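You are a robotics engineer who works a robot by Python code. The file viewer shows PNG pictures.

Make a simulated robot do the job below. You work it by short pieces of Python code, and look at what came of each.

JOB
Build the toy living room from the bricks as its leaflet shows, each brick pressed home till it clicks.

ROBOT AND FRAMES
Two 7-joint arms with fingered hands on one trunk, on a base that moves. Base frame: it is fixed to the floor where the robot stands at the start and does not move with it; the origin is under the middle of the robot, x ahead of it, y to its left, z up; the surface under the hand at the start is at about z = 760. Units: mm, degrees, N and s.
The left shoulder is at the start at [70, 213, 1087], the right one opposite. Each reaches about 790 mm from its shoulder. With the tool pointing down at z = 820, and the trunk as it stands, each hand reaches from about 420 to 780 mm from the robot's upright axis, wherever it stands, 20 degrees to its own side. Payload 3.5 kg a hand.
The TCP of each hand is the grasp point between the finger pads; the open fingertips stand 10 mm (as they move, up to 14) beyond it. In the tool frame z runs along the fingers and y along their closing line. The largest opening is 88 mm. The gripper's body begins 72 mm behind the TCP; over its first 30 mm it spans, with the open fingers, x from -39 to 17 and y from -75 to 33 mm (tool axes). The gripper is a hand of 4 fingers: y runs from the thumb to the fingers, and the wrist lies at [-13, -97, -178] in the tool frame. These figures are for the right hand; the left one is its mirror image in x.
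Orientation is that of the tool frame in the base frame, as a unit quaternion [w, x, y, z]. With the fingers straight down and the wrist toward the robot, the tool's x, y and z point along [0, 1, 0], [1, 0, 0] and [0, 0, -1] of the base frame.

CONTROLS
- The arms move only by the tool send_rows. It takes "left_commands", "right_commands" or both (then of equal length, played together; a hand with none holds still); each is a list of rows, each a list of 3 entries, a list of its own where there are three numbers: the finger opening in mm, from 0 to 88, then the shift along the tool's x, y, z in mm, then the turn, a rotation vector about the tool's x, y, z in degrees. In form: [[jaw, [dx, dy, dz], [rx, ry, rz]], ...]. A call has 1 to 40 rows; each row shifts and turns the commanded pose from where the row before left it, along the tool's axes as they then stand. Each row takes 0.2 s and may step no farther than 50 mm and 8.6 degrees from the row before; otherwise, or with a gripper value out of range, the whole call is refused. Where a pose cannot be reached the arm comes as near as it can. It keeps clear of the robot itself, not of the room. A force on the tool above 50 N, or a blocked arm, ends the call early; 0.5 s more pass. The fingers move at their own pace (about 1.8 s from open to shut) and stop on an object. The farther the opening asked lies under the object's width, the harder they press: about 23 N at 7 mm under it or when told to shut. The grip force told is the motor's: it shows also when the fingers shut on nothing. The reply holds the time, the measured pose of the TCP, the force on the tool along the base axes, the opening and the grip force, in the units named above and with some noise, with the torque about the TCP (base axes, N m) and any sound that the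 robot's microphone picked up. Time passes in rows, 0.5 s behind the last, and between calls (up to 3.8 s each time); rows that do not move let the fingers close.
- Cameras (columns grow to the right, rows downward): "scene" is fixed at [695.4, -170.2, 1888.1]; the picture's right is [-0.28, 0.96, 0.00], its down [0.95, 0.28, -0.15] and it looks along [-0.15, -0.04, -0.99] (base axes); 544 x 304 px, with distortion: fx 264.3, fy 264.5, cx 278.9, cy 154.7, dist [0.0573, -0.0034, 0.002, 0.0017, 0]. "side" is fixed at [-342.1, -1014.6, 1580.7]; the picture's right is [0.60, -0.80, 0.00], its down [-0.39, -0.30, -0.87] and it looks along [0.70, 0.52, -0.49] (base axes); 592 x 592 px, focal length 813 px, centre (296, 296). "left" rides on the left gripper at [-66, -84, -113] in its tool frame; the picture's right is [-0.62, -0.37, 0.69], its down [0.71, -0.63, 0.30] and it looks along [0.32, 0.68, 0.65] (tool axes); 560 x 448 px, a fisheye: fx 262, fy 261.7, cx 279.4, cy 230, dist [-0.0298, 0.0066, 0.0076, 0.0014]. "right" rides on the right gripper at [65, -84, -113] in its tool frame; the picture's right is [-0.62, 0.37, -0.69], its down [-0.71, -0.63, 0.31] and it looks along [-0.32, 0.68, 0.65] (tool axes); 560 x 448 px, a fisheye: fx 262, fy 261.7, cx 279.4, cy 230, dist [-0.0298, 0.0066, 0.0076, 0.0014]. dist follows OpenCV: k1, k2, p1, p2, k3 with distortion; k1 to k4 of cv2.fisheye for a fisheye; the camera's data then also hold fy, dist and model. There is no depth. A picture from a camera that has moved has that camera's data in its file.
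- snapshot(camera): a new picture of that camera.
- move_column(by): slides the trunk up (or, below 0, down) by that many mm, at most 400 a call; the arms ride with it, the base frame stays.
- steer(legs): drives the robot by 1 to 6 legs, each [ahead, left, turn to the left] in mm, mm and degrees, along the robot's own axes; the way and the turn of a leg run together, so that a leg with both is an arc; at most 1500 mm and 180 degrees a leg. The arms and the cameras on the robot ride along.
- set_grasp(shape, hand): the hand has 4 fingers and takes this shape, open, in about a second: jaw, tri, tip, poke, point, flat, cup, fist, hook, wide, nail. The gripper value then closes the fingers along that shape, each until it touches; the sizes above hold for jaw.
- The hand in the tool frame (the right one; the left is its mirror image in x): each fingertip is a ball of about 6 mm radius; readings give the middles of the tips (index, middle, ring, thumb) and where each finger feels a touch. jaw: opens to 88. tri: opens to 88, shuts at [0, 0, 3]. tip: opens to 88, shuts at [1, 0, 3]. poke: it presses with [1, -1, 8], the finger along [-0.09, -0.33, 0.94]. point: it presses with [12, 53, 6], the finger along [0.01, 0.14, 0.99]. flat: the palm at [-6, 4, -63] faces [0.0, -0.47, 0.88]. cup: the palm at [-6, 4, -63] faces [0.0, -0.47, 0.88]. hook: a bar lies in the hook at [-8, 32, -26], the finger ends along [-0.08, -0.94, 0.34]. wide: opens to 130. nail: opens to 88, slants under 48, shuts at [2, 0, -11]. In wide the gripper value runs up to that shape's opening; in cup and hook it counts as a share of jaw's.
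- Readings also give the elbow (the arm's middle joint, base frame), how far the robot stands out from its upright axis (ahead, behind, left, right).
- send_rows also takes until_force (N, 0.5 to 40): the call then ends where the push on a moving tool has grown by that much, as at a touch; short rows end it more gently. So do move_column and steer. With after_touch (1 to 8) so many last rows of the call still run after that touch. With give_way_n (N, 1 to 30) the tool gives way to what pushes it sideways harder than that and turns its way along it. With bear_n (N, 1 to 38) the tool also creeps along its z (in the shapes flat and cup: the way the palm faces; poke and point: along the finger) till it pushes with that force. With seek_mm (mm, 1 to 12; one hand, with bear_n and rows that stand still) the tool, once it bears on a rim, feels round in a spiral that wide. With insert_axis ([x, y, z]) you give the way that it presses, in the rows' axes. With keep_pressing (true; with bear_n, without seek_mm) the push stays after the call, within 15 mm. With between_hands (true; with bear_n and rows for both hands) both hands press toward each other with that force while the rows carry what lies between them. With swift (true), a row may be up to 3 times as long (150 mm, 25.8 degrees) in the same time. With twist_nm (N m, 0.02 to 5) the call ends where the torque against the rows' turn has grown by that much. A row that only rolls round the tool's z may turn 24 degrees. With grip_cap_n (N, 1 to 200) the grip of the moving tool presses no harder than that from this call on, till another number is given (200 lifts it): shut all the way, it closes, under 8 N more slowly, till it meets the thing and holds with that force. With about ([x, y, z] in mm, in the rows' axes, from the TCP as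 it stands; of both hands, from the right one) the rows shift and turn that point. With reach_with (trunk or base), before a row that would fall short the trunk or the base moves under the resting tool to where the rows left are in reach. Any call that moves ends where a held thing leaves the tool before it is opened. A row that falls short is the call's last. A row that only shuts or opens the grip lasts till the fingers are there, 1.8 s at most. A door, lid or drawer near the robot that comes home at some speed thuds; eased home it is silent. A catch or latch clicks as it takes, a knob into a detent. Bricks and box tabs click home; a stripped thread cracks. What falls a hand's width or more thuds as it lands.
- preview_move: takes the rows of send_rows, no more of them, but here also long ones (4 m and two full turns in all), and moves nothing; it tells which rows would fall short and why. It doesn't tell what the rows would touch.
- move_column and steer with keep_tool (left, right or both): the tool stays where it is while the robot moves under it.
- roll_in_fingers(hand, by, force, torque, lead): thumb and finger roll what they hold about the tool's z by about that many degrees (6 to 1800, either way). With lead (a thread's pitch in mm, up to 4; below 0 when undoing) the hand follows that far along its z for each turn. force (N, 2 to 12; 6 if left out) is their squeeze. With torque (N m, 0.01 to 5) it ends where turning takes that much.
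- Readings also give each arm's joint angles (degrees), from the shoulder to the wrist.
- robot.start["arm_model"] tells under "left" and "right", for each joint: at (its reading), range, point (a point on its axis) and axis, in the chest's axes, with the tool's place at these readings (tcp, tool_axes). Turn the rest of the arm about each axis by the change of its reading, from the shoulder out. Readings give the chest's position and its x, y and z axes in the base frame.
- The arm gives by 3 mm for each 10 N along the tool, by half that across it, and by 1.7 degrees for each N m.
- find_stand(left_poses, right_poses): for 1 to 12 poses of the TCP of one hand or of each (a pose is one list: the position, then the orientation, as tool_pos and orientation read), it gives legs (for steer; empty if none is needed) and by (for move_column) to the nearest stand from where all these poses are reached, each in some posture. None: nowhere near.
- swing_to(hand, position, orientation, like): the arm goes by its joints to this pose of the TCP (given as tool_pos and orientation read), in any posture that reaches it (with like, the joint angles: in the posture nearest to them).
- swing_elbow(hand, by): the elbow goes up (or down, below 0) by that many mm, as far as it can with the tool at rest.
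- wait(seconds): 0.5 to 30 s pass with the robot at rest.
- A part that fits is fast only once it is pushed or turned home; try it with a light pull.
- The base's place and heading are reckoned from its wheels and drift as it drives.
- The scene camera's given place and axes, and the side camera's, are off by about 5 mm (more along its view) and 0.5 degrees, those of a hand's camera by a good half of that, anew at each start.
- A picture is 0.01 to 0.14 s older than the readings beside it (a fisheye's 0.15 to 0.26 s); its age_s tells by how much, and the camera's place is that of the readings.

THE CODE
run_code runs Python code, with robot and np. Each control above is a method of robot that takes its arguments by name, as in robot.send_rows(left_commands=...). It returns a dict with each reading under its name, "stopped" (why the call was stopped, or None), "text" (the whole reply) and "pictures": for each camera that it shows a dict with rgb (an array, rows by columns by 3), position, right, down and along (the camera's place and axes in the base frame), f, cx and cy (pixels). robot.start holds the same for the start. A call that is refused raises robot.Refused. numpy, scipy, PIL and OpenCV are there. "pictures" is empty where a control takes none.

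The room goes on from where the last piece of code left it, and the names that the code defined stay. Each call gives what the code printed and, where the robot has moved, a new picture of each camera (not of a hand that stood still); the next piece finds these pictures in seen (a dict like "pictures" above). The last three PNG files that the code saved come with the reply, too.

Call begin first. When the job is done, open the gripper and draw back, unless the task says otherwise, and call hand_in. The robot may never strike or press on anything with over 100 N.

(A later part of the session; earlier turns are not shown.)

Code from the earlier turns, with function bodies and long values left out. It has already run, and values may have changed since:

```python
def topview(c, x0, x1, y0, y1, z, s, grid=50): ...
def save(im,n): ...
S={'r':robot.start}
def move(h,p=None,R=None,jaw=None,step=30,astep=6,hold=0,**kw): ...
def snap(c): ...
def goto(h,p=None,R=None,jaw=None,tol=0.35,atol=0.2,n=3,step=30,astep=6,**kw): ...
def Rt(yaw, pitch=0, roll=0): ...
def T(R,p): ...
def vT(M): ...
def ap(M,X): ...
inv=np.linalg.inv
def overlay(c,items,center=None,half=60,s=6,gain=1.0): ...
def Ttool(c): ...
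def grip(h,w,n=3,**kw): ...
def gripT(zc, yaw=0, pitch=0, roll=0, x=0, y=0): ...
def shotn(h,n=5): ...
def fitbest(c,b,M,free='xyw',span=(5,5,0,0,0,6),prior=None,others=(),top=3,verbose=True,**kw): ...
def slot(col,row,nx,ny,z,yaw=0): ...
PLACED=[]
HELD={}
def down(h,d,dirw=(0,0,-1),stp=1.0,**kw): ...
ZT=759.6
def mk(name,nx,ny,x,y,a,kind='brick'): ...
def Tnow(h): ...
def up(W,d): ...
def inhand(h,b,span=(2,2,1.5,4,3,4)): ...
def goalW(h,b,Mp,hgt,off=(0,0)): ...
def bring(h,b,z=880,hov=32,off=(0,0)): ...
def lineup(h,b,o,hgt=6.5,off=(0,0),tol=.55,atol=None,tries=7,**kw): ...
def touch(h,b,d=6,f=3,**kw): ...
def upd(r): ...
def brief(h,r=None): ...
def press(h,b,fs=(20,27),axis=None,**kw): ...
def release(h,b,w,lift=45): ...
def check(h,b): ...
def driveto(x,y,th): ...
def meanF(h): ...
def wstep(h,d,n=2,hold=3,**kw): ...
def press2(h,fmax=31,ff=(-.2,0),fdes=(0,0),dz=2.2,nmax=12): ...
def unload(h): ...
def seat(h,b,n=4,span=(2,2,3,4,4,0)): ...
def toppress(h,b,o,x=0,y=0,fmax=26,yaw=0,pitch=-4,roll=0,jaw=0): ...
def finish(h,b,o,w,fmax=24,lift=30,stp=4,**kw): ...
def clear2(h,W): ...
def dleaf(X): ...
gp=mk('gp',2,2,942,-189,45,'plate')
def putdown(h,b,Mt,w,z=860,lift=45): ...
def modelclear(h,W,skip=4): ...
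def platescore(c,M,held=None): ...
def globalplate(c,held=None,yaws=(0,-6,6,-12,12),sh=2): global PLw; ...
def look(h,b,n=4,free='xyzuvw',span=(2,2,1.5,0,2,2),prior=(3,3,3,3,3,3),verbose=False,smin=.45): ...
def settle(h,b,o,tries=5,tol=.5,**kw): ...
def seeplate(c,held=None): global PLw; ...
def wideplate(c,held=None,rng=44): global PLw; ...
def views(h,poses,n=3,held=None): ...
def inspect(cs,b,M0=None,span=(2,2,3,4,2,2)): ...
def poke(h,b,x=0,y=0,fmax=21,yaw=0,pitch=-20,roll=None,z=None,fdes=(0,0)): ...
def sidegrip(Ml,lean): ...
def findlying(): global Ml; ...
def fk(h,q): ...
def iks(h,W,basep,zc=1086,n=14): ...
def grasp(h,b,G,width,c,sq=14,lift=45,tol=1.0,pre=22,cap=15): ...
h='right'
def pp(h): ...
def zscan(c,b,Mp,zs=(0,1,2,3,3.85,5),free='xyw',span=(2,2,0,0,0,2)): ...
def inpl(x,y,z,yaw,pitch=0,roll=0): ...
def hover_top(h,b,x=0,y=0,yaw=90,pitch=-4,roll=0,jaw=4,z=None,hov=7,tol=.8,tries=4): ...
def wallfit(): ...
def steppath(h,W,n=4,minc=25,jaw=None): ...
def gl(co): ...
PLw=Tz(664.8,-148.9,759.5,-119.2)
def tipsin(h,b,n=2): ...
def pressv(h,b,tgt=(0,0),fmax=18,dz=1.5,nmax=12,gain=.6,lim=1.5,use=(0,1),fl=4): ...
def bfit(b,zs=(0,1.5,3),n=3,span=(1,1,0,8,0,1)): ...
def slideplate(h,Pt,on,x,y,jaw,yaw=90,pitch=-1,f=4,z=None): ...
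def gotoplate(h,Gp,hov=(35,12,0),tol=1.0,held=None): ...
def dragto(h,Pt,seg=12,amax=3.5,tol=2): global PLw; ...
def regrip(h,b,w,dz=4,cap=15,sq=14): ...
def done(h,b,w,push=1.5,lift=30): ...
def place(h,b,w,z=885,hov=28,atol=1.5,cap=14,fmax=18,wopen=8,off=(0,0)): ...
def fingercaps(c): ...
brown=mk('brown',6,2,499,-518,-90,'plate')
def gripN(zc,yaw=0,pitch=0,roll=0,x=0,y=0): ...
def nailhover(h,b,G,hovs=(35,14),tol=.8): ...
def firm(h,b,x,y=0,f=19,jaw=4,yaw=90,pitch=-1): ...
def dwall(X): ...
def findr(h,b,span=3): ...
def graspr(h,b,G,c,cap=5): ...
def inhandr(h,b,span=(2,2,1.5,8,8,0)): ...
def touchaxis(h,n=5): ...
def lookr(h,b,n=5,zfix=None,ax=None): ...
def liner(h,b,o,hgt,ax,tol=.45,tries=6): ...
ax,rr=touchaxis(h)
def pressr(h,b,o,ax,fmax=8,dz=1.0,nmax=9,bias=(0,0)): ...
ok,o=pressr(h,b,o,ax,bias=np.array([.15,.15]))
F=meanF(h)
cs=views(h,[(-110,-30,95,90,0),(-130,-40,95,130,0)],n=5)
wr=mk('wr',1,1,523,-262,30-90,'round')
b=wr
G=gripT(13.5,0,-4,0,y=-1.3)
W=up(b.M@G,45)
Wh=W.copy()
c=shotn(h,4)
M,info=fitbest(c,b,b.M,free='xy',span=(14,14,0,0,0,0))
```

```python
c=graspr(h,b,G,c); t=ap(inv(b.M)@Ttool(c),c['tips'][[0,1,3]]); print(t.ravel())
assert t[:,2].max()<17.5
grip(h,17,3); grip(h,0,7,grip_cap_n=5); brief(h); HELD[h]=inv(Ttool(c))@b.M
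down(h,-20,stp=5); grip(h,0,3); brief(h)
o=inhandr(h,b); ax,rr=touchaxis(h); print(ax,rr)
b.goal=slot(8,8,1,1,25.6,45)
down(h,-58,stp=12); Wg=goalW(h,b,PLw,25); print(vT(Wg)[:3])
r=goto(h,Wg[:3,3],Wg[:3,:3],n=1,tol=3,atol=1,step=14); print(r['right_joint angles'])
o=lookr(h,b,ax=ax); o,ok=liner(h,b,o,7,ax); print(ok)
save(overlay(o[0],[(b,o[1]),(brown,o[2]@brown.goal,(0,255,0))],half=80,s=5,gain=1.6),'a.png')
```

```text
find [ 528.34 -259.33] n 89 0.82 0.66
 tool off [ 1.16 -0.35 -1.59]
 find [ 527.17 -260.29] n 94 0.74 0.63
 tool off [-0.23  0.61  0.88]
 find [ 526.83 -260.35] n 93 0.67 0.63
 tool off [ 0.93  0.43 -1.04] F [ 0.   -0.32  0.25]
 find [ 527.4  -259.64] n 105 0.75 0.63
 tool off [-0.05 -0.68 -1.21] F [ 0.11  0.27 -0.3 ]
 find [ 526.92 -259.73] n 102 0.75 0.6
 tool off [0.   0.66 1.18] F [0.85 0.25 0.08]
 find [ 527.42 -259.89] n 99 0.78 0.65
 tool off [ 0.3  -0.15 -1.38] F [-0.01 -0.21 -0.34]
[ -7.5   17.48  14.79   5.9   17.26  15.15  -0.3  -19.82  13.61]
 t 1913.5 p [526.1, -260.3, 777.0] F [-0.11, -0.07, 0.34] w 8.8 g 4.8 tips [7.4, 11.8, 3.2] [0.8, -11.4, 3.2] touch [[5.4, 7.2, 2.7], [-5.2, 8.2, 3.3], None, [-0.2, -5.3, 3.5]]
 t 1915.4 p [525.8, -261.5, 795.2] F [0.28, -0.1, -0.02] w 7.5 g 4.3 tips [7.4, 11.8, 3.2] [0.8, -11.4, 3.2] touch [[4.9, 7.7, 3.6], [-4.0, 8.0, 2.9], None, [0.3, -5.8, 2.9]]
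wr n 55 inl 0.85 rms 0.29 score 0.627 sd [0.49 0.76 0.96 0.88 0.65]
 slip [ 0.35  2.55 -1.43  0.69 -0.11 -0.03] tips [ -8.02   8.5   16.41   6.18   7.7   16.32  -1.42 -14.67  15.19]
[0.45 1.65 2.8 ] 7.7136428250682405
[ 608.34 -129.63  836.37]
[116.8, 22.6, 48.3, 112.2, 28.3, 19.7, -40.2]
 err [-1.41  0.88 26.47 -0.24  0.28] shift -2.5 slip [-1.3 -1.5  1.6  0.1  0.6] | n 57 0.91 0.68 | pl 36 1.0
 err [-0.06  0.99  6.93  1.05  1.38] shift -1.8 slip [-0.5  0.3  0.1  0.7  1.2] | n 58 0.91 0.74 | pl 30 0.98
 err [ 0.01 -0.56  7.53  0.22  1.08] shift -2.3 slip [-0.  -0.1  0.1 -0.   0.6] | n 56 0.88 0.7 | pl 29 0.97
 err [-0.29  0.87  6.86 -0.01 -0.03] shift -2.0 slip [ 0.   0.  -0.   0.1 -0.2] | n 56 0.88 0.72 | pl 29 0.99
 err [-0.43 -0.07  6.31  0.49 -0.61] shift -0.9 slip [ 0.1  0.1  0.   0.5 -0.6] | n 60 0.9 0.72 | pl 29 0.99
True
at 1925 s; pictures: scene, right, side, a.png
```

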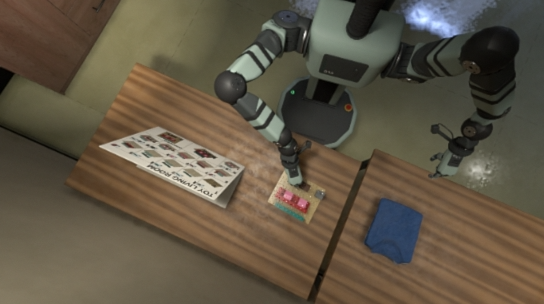

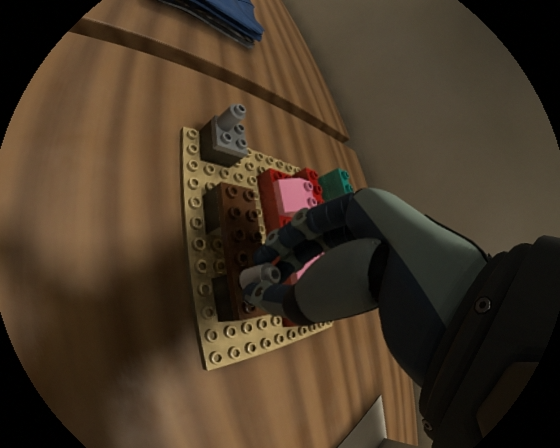

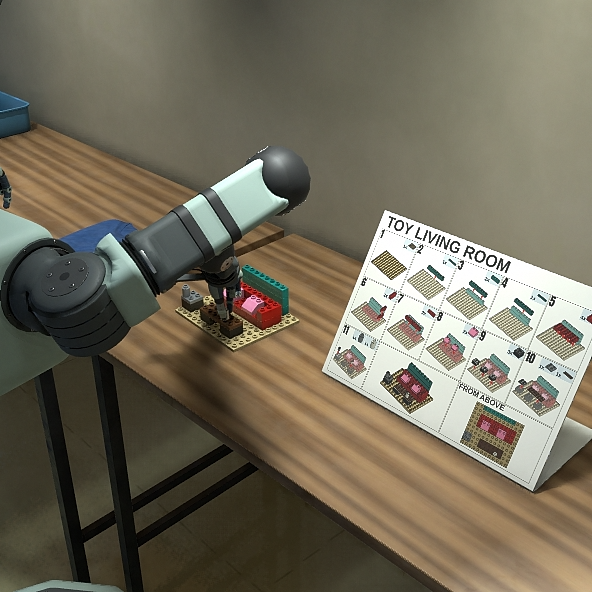

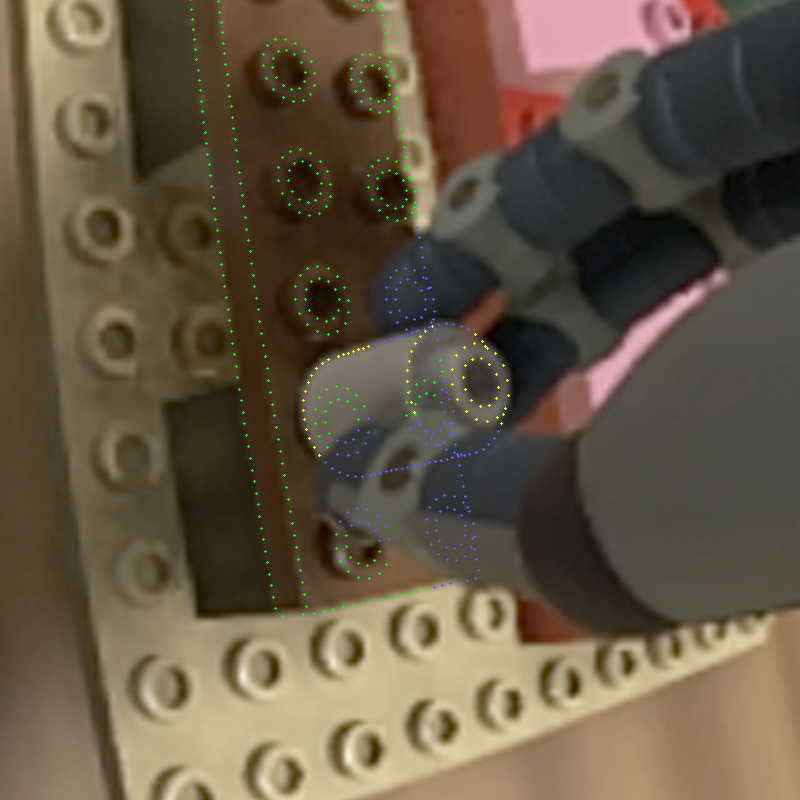

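```python
r=down(h,7,until_force=1.8); grip(h,0,2); brief(h); o=lookr(h,b,ax=ax)
ok,o=pressr(h,b,o,ax,fmax=8.5,nmax=12); print(ok); brief(h)
save(overlay(o[0],[(b,o[1]),(brown,o[2]@brown.goal,(0,255,0))],half=50,s=8,gain=1.8),'a.png')
```

```text
[stopped: stopped in row 6 (right hand): the force on the tool changed by as much as was asked; the comma ]
 t 1926.9 p [611.8, -130.4, 812.0] F [-0.17, 0.34, 1.28] w 7.7 g 5.1 tips [7.9, 10.9, 3.6] [-0.2, -10.7, 3.3] touch [[5.0, 8.2, 3.7], [-4.9, 6.6, 4.1], None, [-0.2, -6.3, 3.2]]
 err [ 0.13 -0.59  4.27 -0.3  -0.83] shift -0.4 slip [ 0.2 -0.3  0.5 -0.8 -0.3] | n 62 0.87 0.69 | pl 30 0.98
 F [-0.2   0.01  1.41] step [-0.1  0.4] 1.0
 err [ 0.22 -0.74  4.21 -0.34  0.57] shift -1.3 slip [-0.3 -0.   0.3 -0.1  1.4] | n 58 0.86 0.71 | pl 30 0.97
 F [ 0.27 -0.2   1.85] step [-0.1  0.4] 0.3
 err [ 0.14  0.14  3.24 -0.91  0.72] shift -0.6 slip [-0.  -0.1  0.1 -0.6  0.1] | n 63 0.86 0.7 | pl 29 0.98
 F [-0.19 -0.01  2.09] step [-0.1 -0.1] 1.0
 err [ 0.02  0.06  3.17 -1.08  1.21] shift -1.7 slip [-0.1 -0.  -0.1 -0.2  0.5] | n 58 0.88 0.71 | pl 30 0.97
 F [-0.14  0.02  3.23] step [-0. -0.] 1.0
 err [ 0.35  0.22  2.68  0.35 -2.87] shift 0.1 slip [ 0.9  0.3  0.3  1.4 -4.1] | n 63 0.89 0.7 | pl 30 0.97
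 F [ 0.72 -0.15  4.29] step [-0.2 -0.1] 1.0
 err [ 0.35  0.3   1.57  1.9  -4.93] shift -1.4 slip [ 0.4  0.4 -0.   1.5 -2. ] | n 50 0.7 0.69 | pl 29 0.98
 F [0.08 0.5  3.66] step [0.4 0.1] 1.0
 err [ 0.47  0.54  1.06  2.49 -3.26] shift -1.1 slip [-0.4  0.1  0.5  0.6  1.7] | n 50 0.78 0.67 | pl 30 0.99
 F [1.09 0.53 3.32] step [ 0.1 -0. ] 1.0
 err [ 0.5   0.35  0.68  2.61 -4.17] shift 0.4 slip [ 0.2  0.  -0.4  0.1 -0.9] | n 61 0.72 0.72 | pl 30 0.98
 F [ 0.79 -0.11  4.74] step [0.2 0.1] 1.0
 err [ 0.24 -0.04  0.05  0.85 -1.15] shift -0.0 slip [-0.6 -0.5  0.5 -1.9  3. ] | n 50 0.86 0.66 | pl 28 0.98
  HEARD click 1936.9
 F [ 0.82 -0.47  5.6 ] step [0.  0.1] 1.0
 err [ 0.11 -0.13 -0.14 -0.78 -0.29] shift -1.3 slip [-0.2 -0.3  0.1 -1.6  0.9] | n 50 0.78 0.66 | pl 28 0.99
True
 t 1936.9 p [610.6, -129.3, 806.6] F [0.82, -0.47, 5.6] w 8.1 g 4.4 tips [7.9, 10.9, 3.6] [-0.2, -10.7, 3.3] touch [[4.9, 7.3, 2.8], [-4.7, 7.3, 3.0], None, [-0.2, -5.9, 3.1]]
at 1937 s; pictures: scene, right, side, a.png
```

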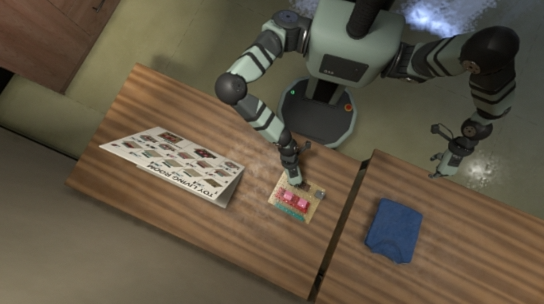

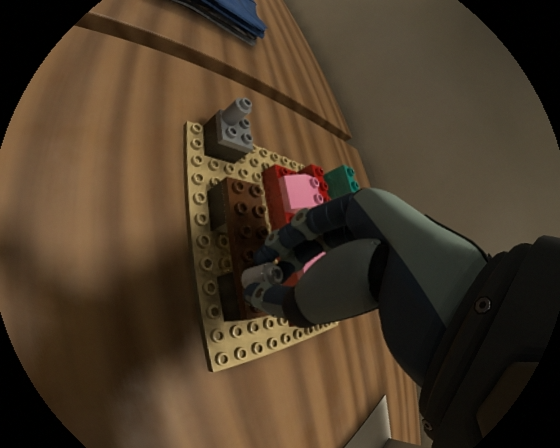

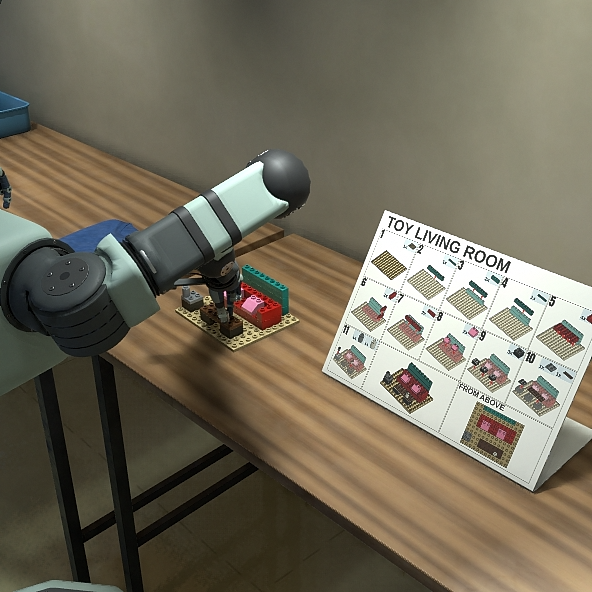

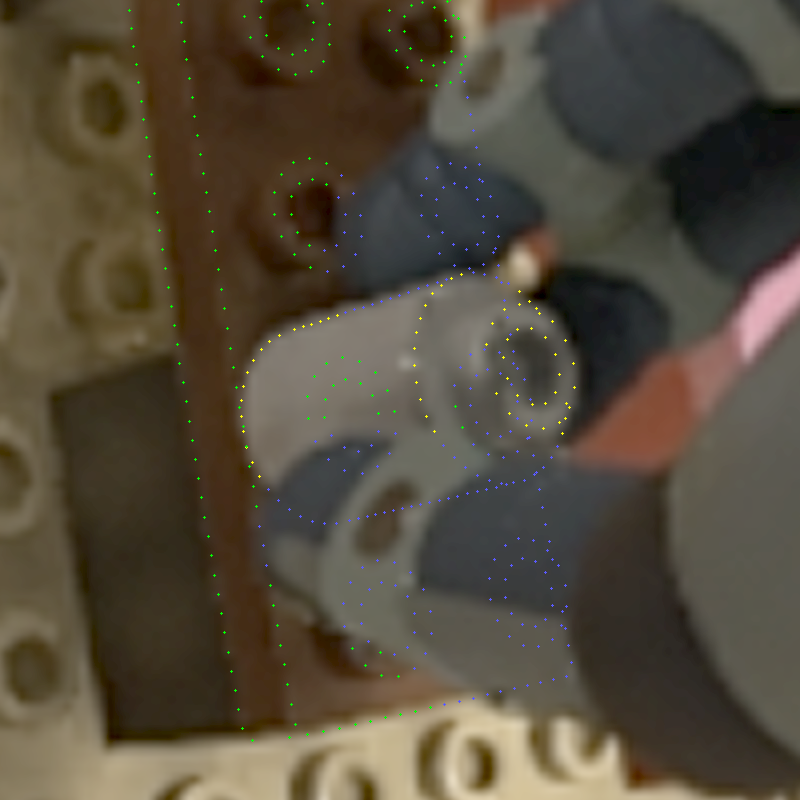

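```python
F=meanF(h); wstep(h,[F[0]*.2-.1,F[1]*.2,-1.0]); brief(h)
F=meanF(h); wstep(h,[F[0]*.2,F[1]*.2,max(0,F[2]-3)*.35]); brief(h)
grip(h,25,4); brief(h); down(h,-26,stp=3,until_force=3); HELD[h]=None; PLACED.append(b); down(h,-35,stp=10); grip(h,80,4)
driveto(130,-85,12)
cs=views(h,[(40,-20,110,50,0),(20,-30,105,90,0),(-20,-40,105,125,0),(-40,30,110,90,0),(-10,50,112,60,0),(-50,20,110,140,0)],n=5)
for k in PLACED:
    try: inspect(cs,k,M0=k.goal,span=(1,1,1.5,0,0,0))
    except Exception as e: print(k.name,'fit failed',e)
print(vT(PLw)); print(S['heard'])
ims=[overlay(c,[],center=np.array([0,0,25.]),half=150,s=2,gain=1.3) for c in cs]
save(np.vstack([np.hstack(ims[:3]),np.hstack(ims[3:])]),'a.png')
```

```text
t 1938.0 p [612.0, -129.3, 805.2] F [0.53, 0.0, 7.01] w 8.1 g 5.5 tips [7.9, 10.9, 3.6] [-0.2, -10.7, 3.3] touch [[5.5, 8.2, 3.8], [-5.6, 7.4, 3.0], None, [-0.2, -6.3, 2.8]]
 t 1939.1 p [612.2, -129.3, 805.5] F [-0.58, -0.3, 4.59] w 8.1 g 5.3 tips [7.9, 10.9, 3.6] [-0.2, -10.7, 3.3] touch [[5.3, 8.5, 2.8], [-5.0, 6.5, 2.4], None, [-0.1, -5.2, 3.1]]
 t 1942.0 p [610.9, -129.4, 807.5] F [0.19, -0.24, 0.11] w 23.2 g 0.0 tips [8.0, 17.8, 3.2] [-0.4, -18.9, 2.8] touch None
base [131.0, -86.3, 11.7] R [632.6, -25.4, 865.2] L [390.3, 371.1, 960.8] clear [264. 253. 266. 269.] [676. 749. 716. 650.]
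 INSPECT tealA [-0.16  0.41 -1.18  0.61  1.12  0.03] n 107 0.91 0.38
 INSPECT t4a [-0.81  0.63 -1.98 -0.1   0.52 -0.  ] n 82 0.9 0.51
t4b fit failed need at least one array to concatenate
 INSPECT tB [-0.12  0.36 -0.31  1.27  0.37  0.2 ] n 1286 0.79 0.66
 INSPECT r2 [-0.95 -0.08 -0.12 -0.24  2.33  0.38] n 451 0.81 0.57
 INSPECT r1 [-0.95  0.09 -0.36  0.15  2.24  0.41] n 414 0.87 0.53
 INSPECT r3 [ 0.18 -0.01 -0.38 -0.18 -0.28 -0.35] n 431 0.83 0.54
 INSPECT r4 [ 0.27 -0.13  0.   -0.16 -1.03  0.13] n 409 0.82 0.62
 INSPECT a1 [-0.04 -0.06 -0.94 -1.95  0.9  -0.3 ] n 104 0.98 0.79
 INSPECT a2 [ 0.03  0.09 -0.5  -0.26  0.73 -1.79] n 787 0.79 0.54
 INSPECT b4b [-0.03 -0.04 -0.43 -0.46  0.25  0.06] n 817 0.79 0.65
 INSPECT b4a [-0.39  0.25 -0.61  0.47  0.22  0.09] n 903 0.78 0.6
 INSPECT p2 [ 0.02  0.28 -0.12  0.25 -0.49 -0.73] n 630 0.81 0.53
 INSPECT p1 [ 0.18  0.21 -0.21  0.5  -0.2  -0.18] n 564 0.84 0.58
 INSPECT k1 [-0.03  0.29 -0.38  0.8  -0.26 -0.15] n 310 0.97 0.84
 INSPECT k2 [-0.11  0.1  -0.1  -0.28  0.07 -0.26] n 112 0.93 0.68
 INSPECT k3 [ 0.04  0.04 -0.08  0.07 -0.97 -0.07] n 166 0.85 0.56
 INSPECT brown [-0.06 -0.1  -0.21  0.07  0.04 -0.05] n 2627 0.83 0.62
 INSPECT gp [-0.12 -0.23 -0.23 -0.38 -0.18  0.74] n 874 0.82 0.61
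 INSPECT gr [ 0.28 -0.4  -0.86 -2.57 -1.01 57.86] n 578 0.77 0.67
 INSPECT wr [-0.37 -0.27 -0.66  0.17  0.62 48.55] n 597 0.85 0.77
[ 675.16 -100.31  758.62    0.57   -0.01 -102.28]
[(160.4, 'click'), (204.5, 'click'), (247.7, 'click'), (318.0, 'click'), (392.2, 'click'), (466.9, 'click'), (736.3, 'click'), (780.0, 'click'), (869.0, 'click'), (1078.0, 'pop'), (1106.2, 'click'), (1136.6, 'click'), (1254.5, 'click'), (1357.0, 'click'), (1403.5, 'click'), (1455.6, 'click'), (1498.2, 'click'), (1539.2, 'click'), (1679.8, 'click'), (1822.3, 'click'), (1876.1, 'click'), (1936.9, 'click')]
at 1963 s; pictures: scene, right, left, side, a.png
```

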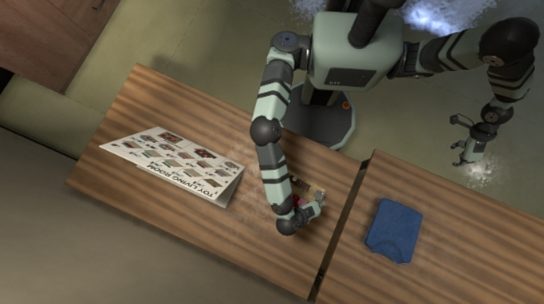

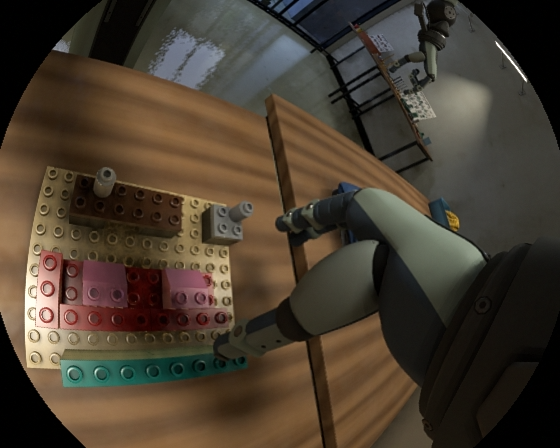

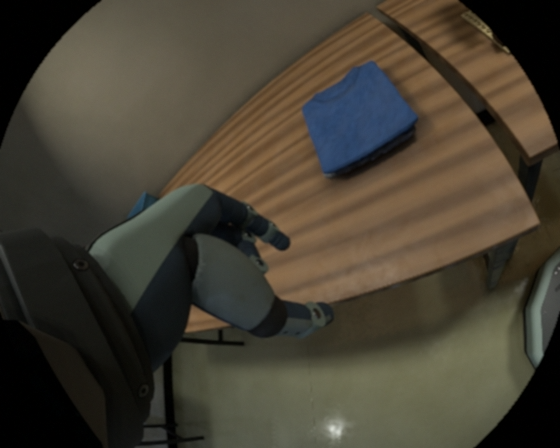

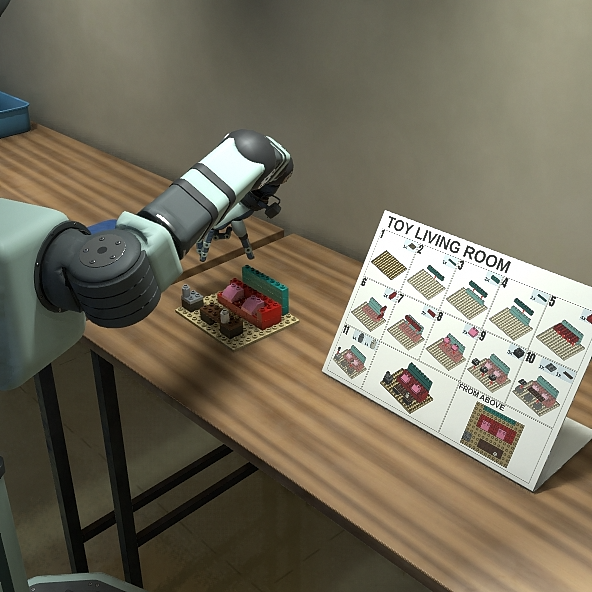

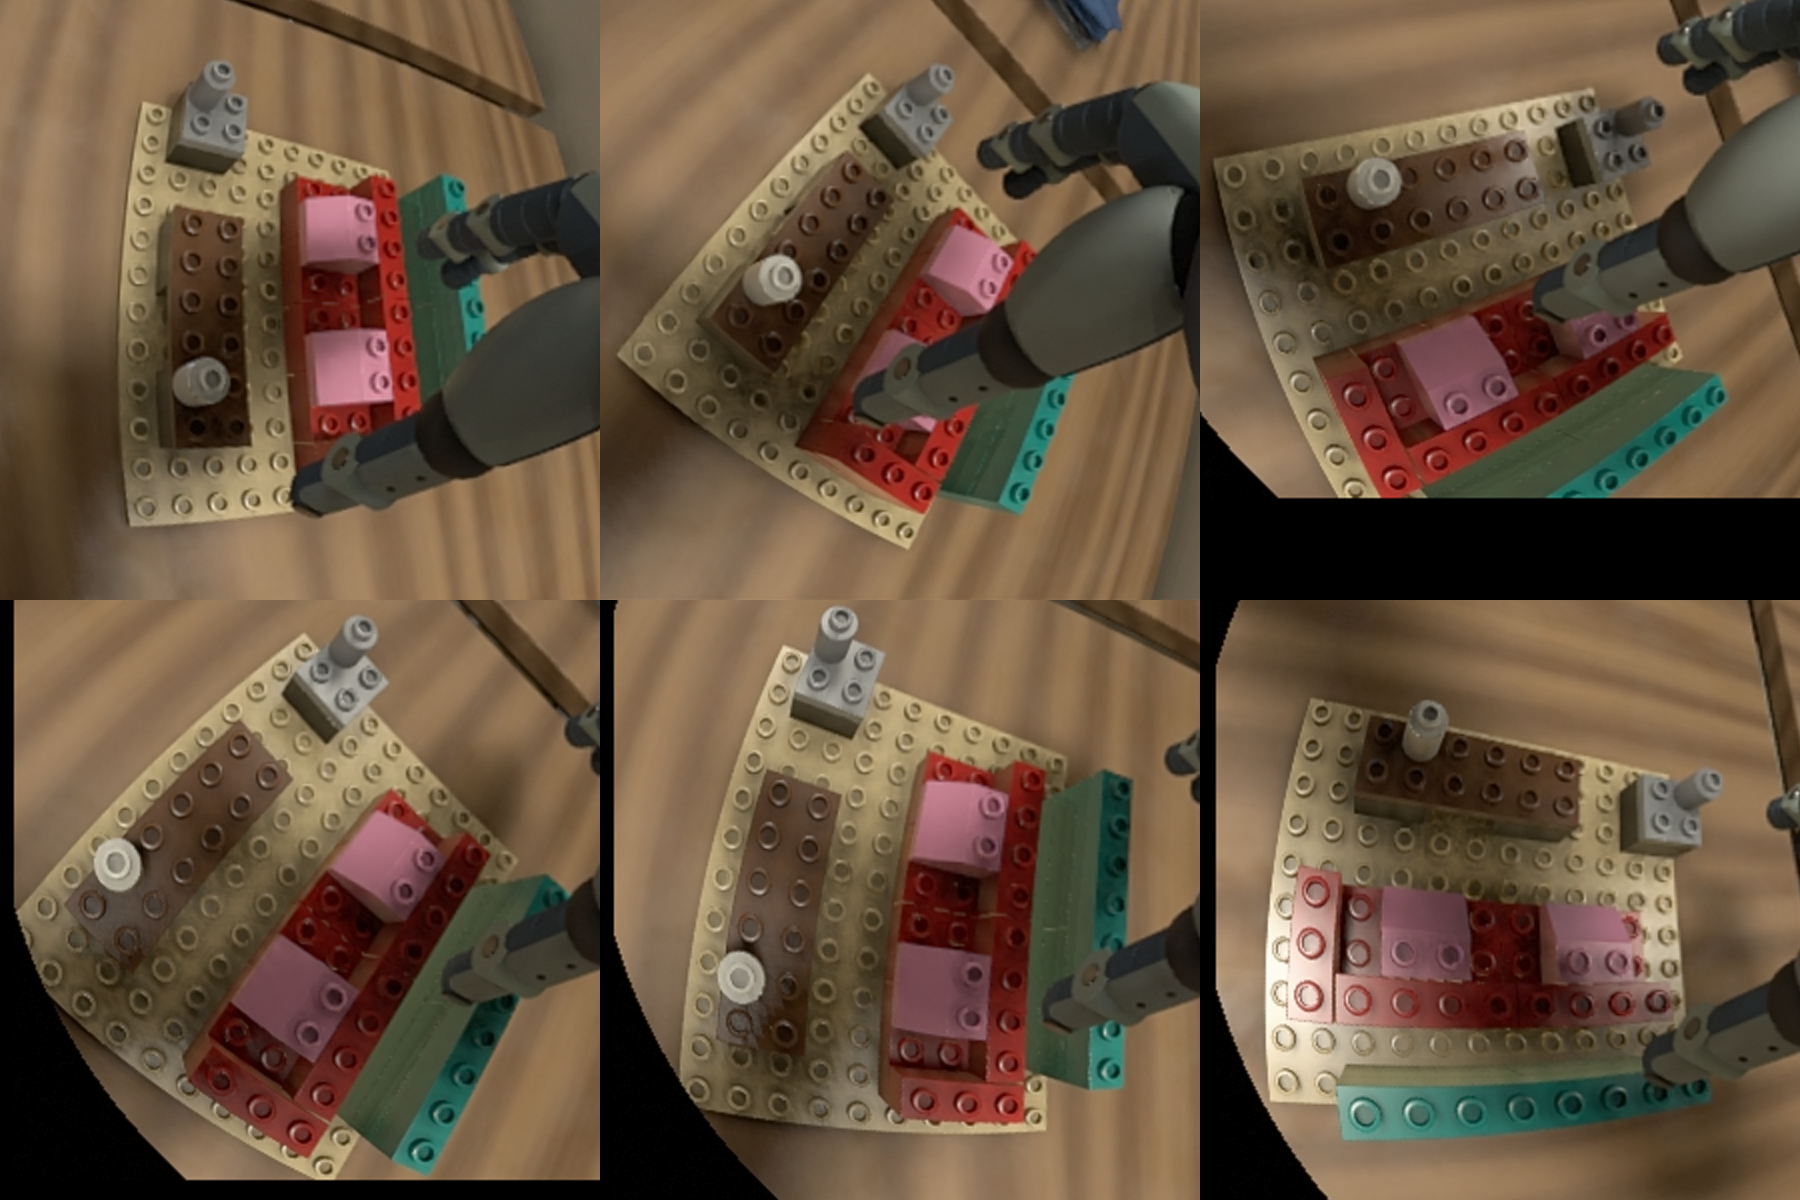

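```python
move(h,Tnow(h)[:3,3]*[1,1,0]+[0,0,960],step=25)
steppath(h,T(Rt(20),[600,-140,980]),4,jaw=88)
driveto(-20,-40,12)
c1=snap('scene'); c0=robot.start['pictures']['scene']
a=topview(c0,400,1060,-850,450,ZT,.9); b_=topview(c1,400,1060,-850,450,ZT,.9)
save(np.vstack([a,b_]),'a.png')
c2=snap('side'); save(np.hstack([robot.start['pictures']['side']['rgb'],c2['rgb']]),'b.png')
save(np.hstack([topview(c0,540,860,-260,60,ZT+6,2.2),topview(c1,540,860,-260,60,ZT+6,2.2)]),'c.png')
```

```text
step 0.25 [284. 196. 197. 188.] [127.3, 27.1, 43.4, 83.2, 19.4, -50.1, -96.0]
 step 0.5 [308. 223. 203. 200.] [134.9, 38.0, 46.6, 103.9, 28.2, -25.6, -74.0]
 step 0.75 [338. 272. 227. 226.] [143.0, 41.2, 46.8, 120.1, 38.0, -6.3, -45.5]
 step 1.0 [375. 333. 258. 220.] [149.8, 35.8, 48.8, 131.2, 52.7, 2.6, -8.9]
base [-18.2, -37.1, 11.6] R [448.1, -91.8, 981.3] L [239.0, 421.5, 961.5] clear [505. 471. 391. 334.] [807. 900. 872. 807.]
at 1972 s; pictures: scene, right, left, side, a.png, b.png, c.png
```

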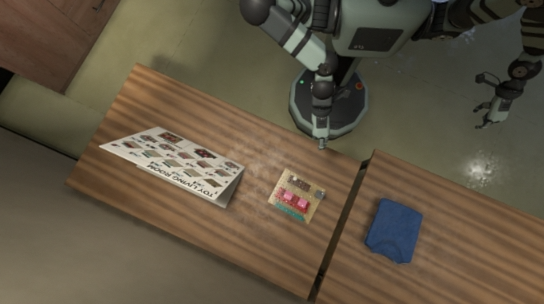

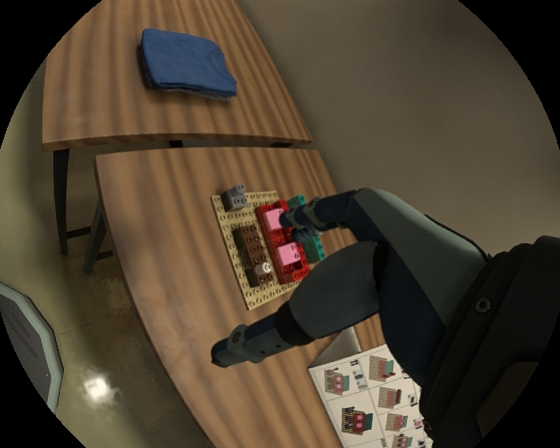

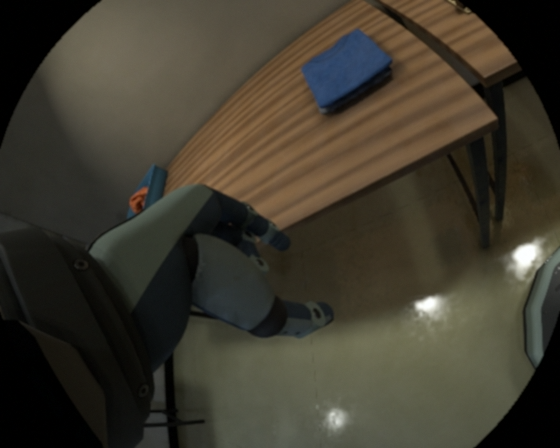

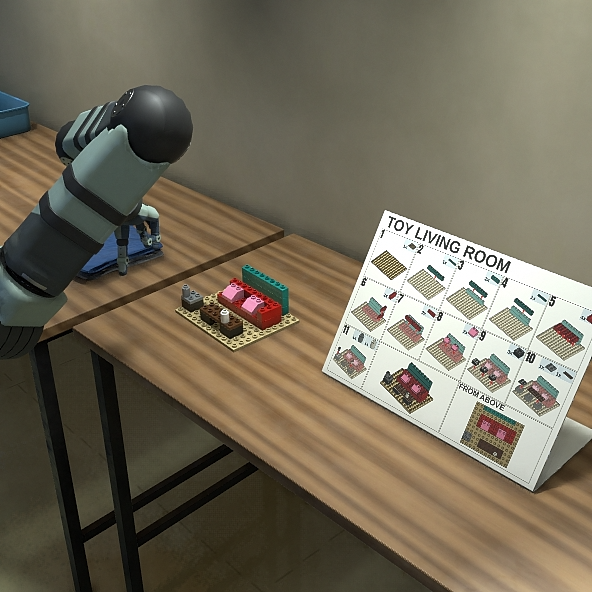

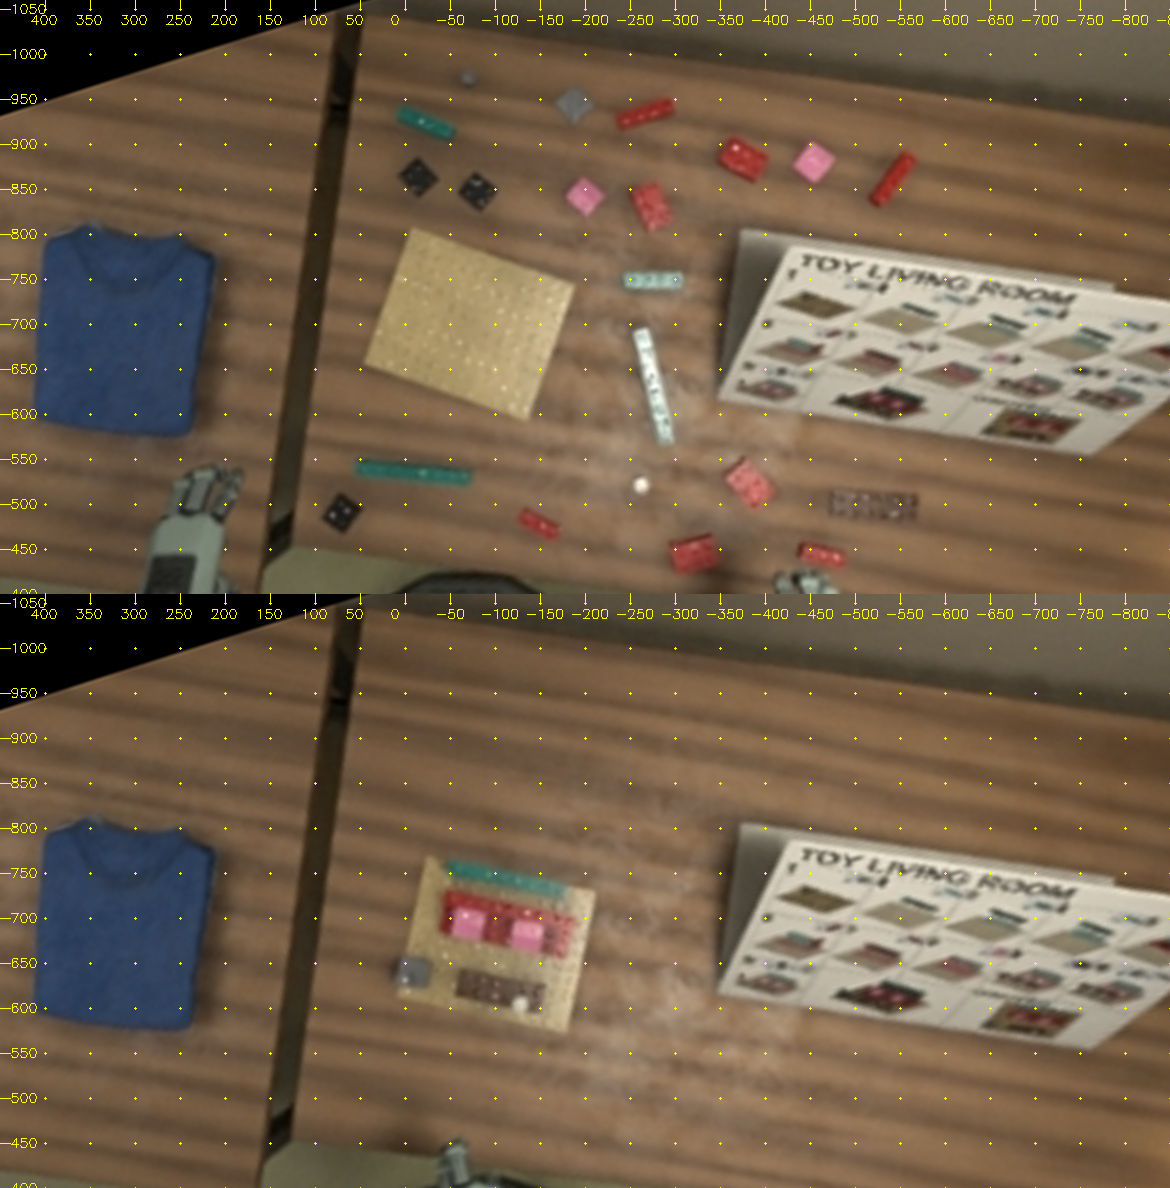

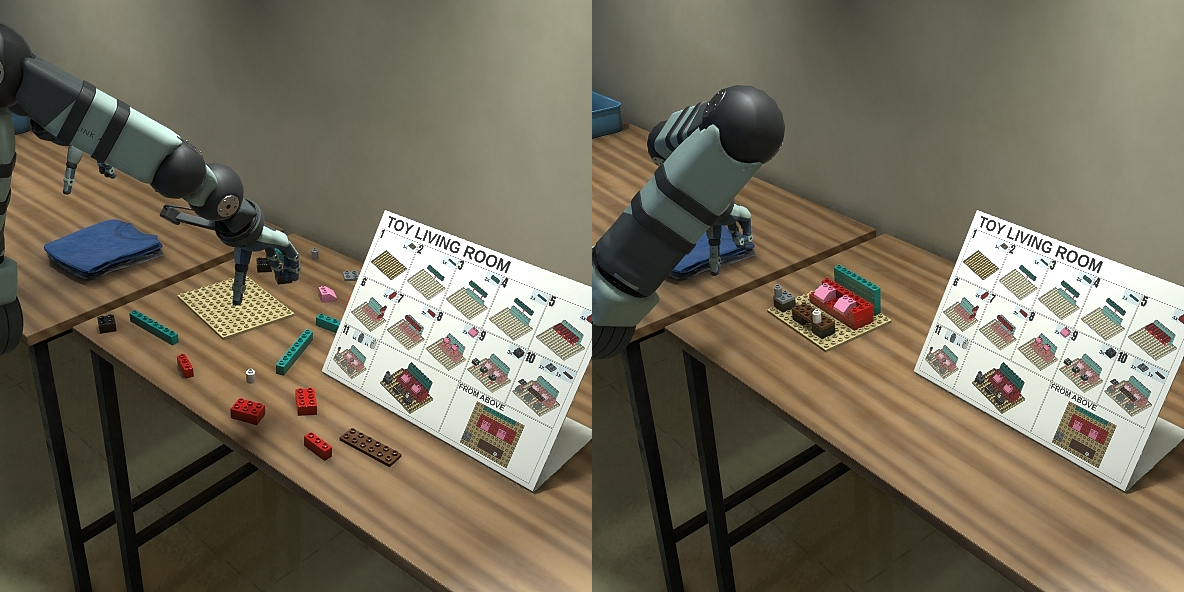

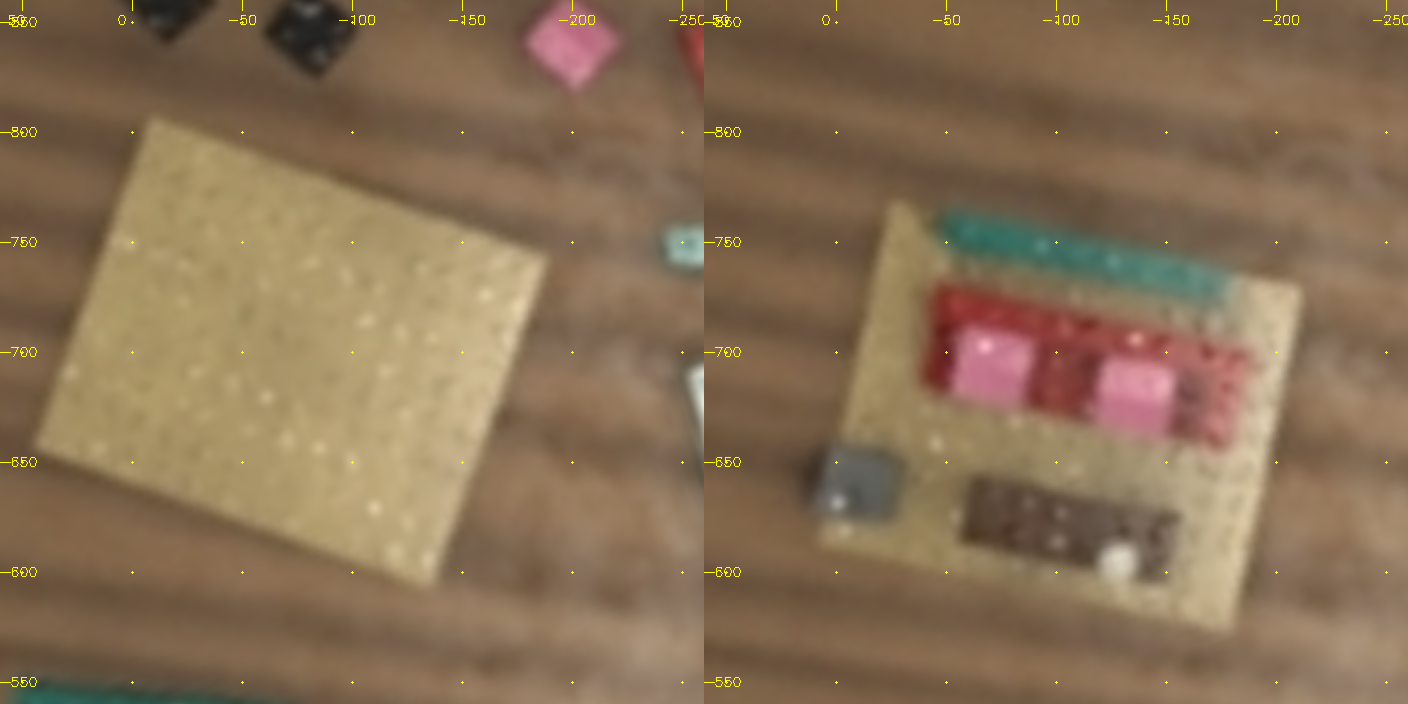

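```python
from PIL import Image
r = robot.wait(seconds=1.0)
print(r["text"])
for cam, sc in (("scene", 2), ("side", 2), ("right", 2)):
    s = robot.snapshot(camera=cam)
    p = s["pictures"][cam]
    im = Image.fromarray(np.asarray(p["rgb"]).astype(np.uint8))
    im = im.resize((im.width*sc, im.height*sc), Image.LANCZOS)
    im.save(f"final_{cam}.png")
```

```text
time_s: 1973.5
left_tool_pos: [241.0, 422.0, 961.2]
left_orientation: [0.0, 0.593, 0.805, 0.0]
left_contact_force: [0.0, 0.3, -0.7]
left_mean force: [-0.17, -0.26, 0.21]
left_moment: [-0.02, 0.03, -0.02]
left_grip_width: 45.7
left_grasp_force: 0.0
left_shape: tip
left_fingertips: [[-0.3, 29.2, 3.5], [8.3, -3.0, -39.9], [21.4, -6.6, -46.5], [1.5, -29.9, 2.7]]
left_joint angles: [161.1, 1.5, -63.2, 138.5, -44.8, -2.5, -39.1]
left_elbow: [106.2, 240.4, 1365.2]
right_tool_pos: [449.4, -91.9, 980.3]
right_orientation: [0.003, 0.574, 0.819, -0.002]
right_contact_force: [0.8, 0.1, -0.1]
right_mean force: [0.05, 0.07, 0.01]
right_moment: [-0.01, -0.02, 0.01]
right_grip_width: 86.5
right_grasp_force: 0.1
right_shape: tri
right_fingertips: [[8.0, 49.9, 1.8], [-8.1, 49.9, 3.1], [-21.9, -5.7, -46.7], [0.0, -50.1, 0.1]]
right_joint angles: [149.8, 35.7, 48.8, 131.2, 52.8, 2.8, -9.1]
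right_elbow: [265.4, -354.7, 1299.5]
trunk travel left (down, up): [-652.0, 188.0]
robot x, y, heading: [-18.3, -37.0, 11.5]
stands out: [512.0, 265.0, 454.0, 442.0]
chest position: [-15.6, -35.3, 1089.4]
chest axes: [[0.9794, 0.2019, -0.0022], [-0.2019, 0.9794, -0.0002], [0.0021, 0.0006, 1.0]]
at 1973 s; pictures: scene, side, final_scene.png, final_side.png, final_right.png
```

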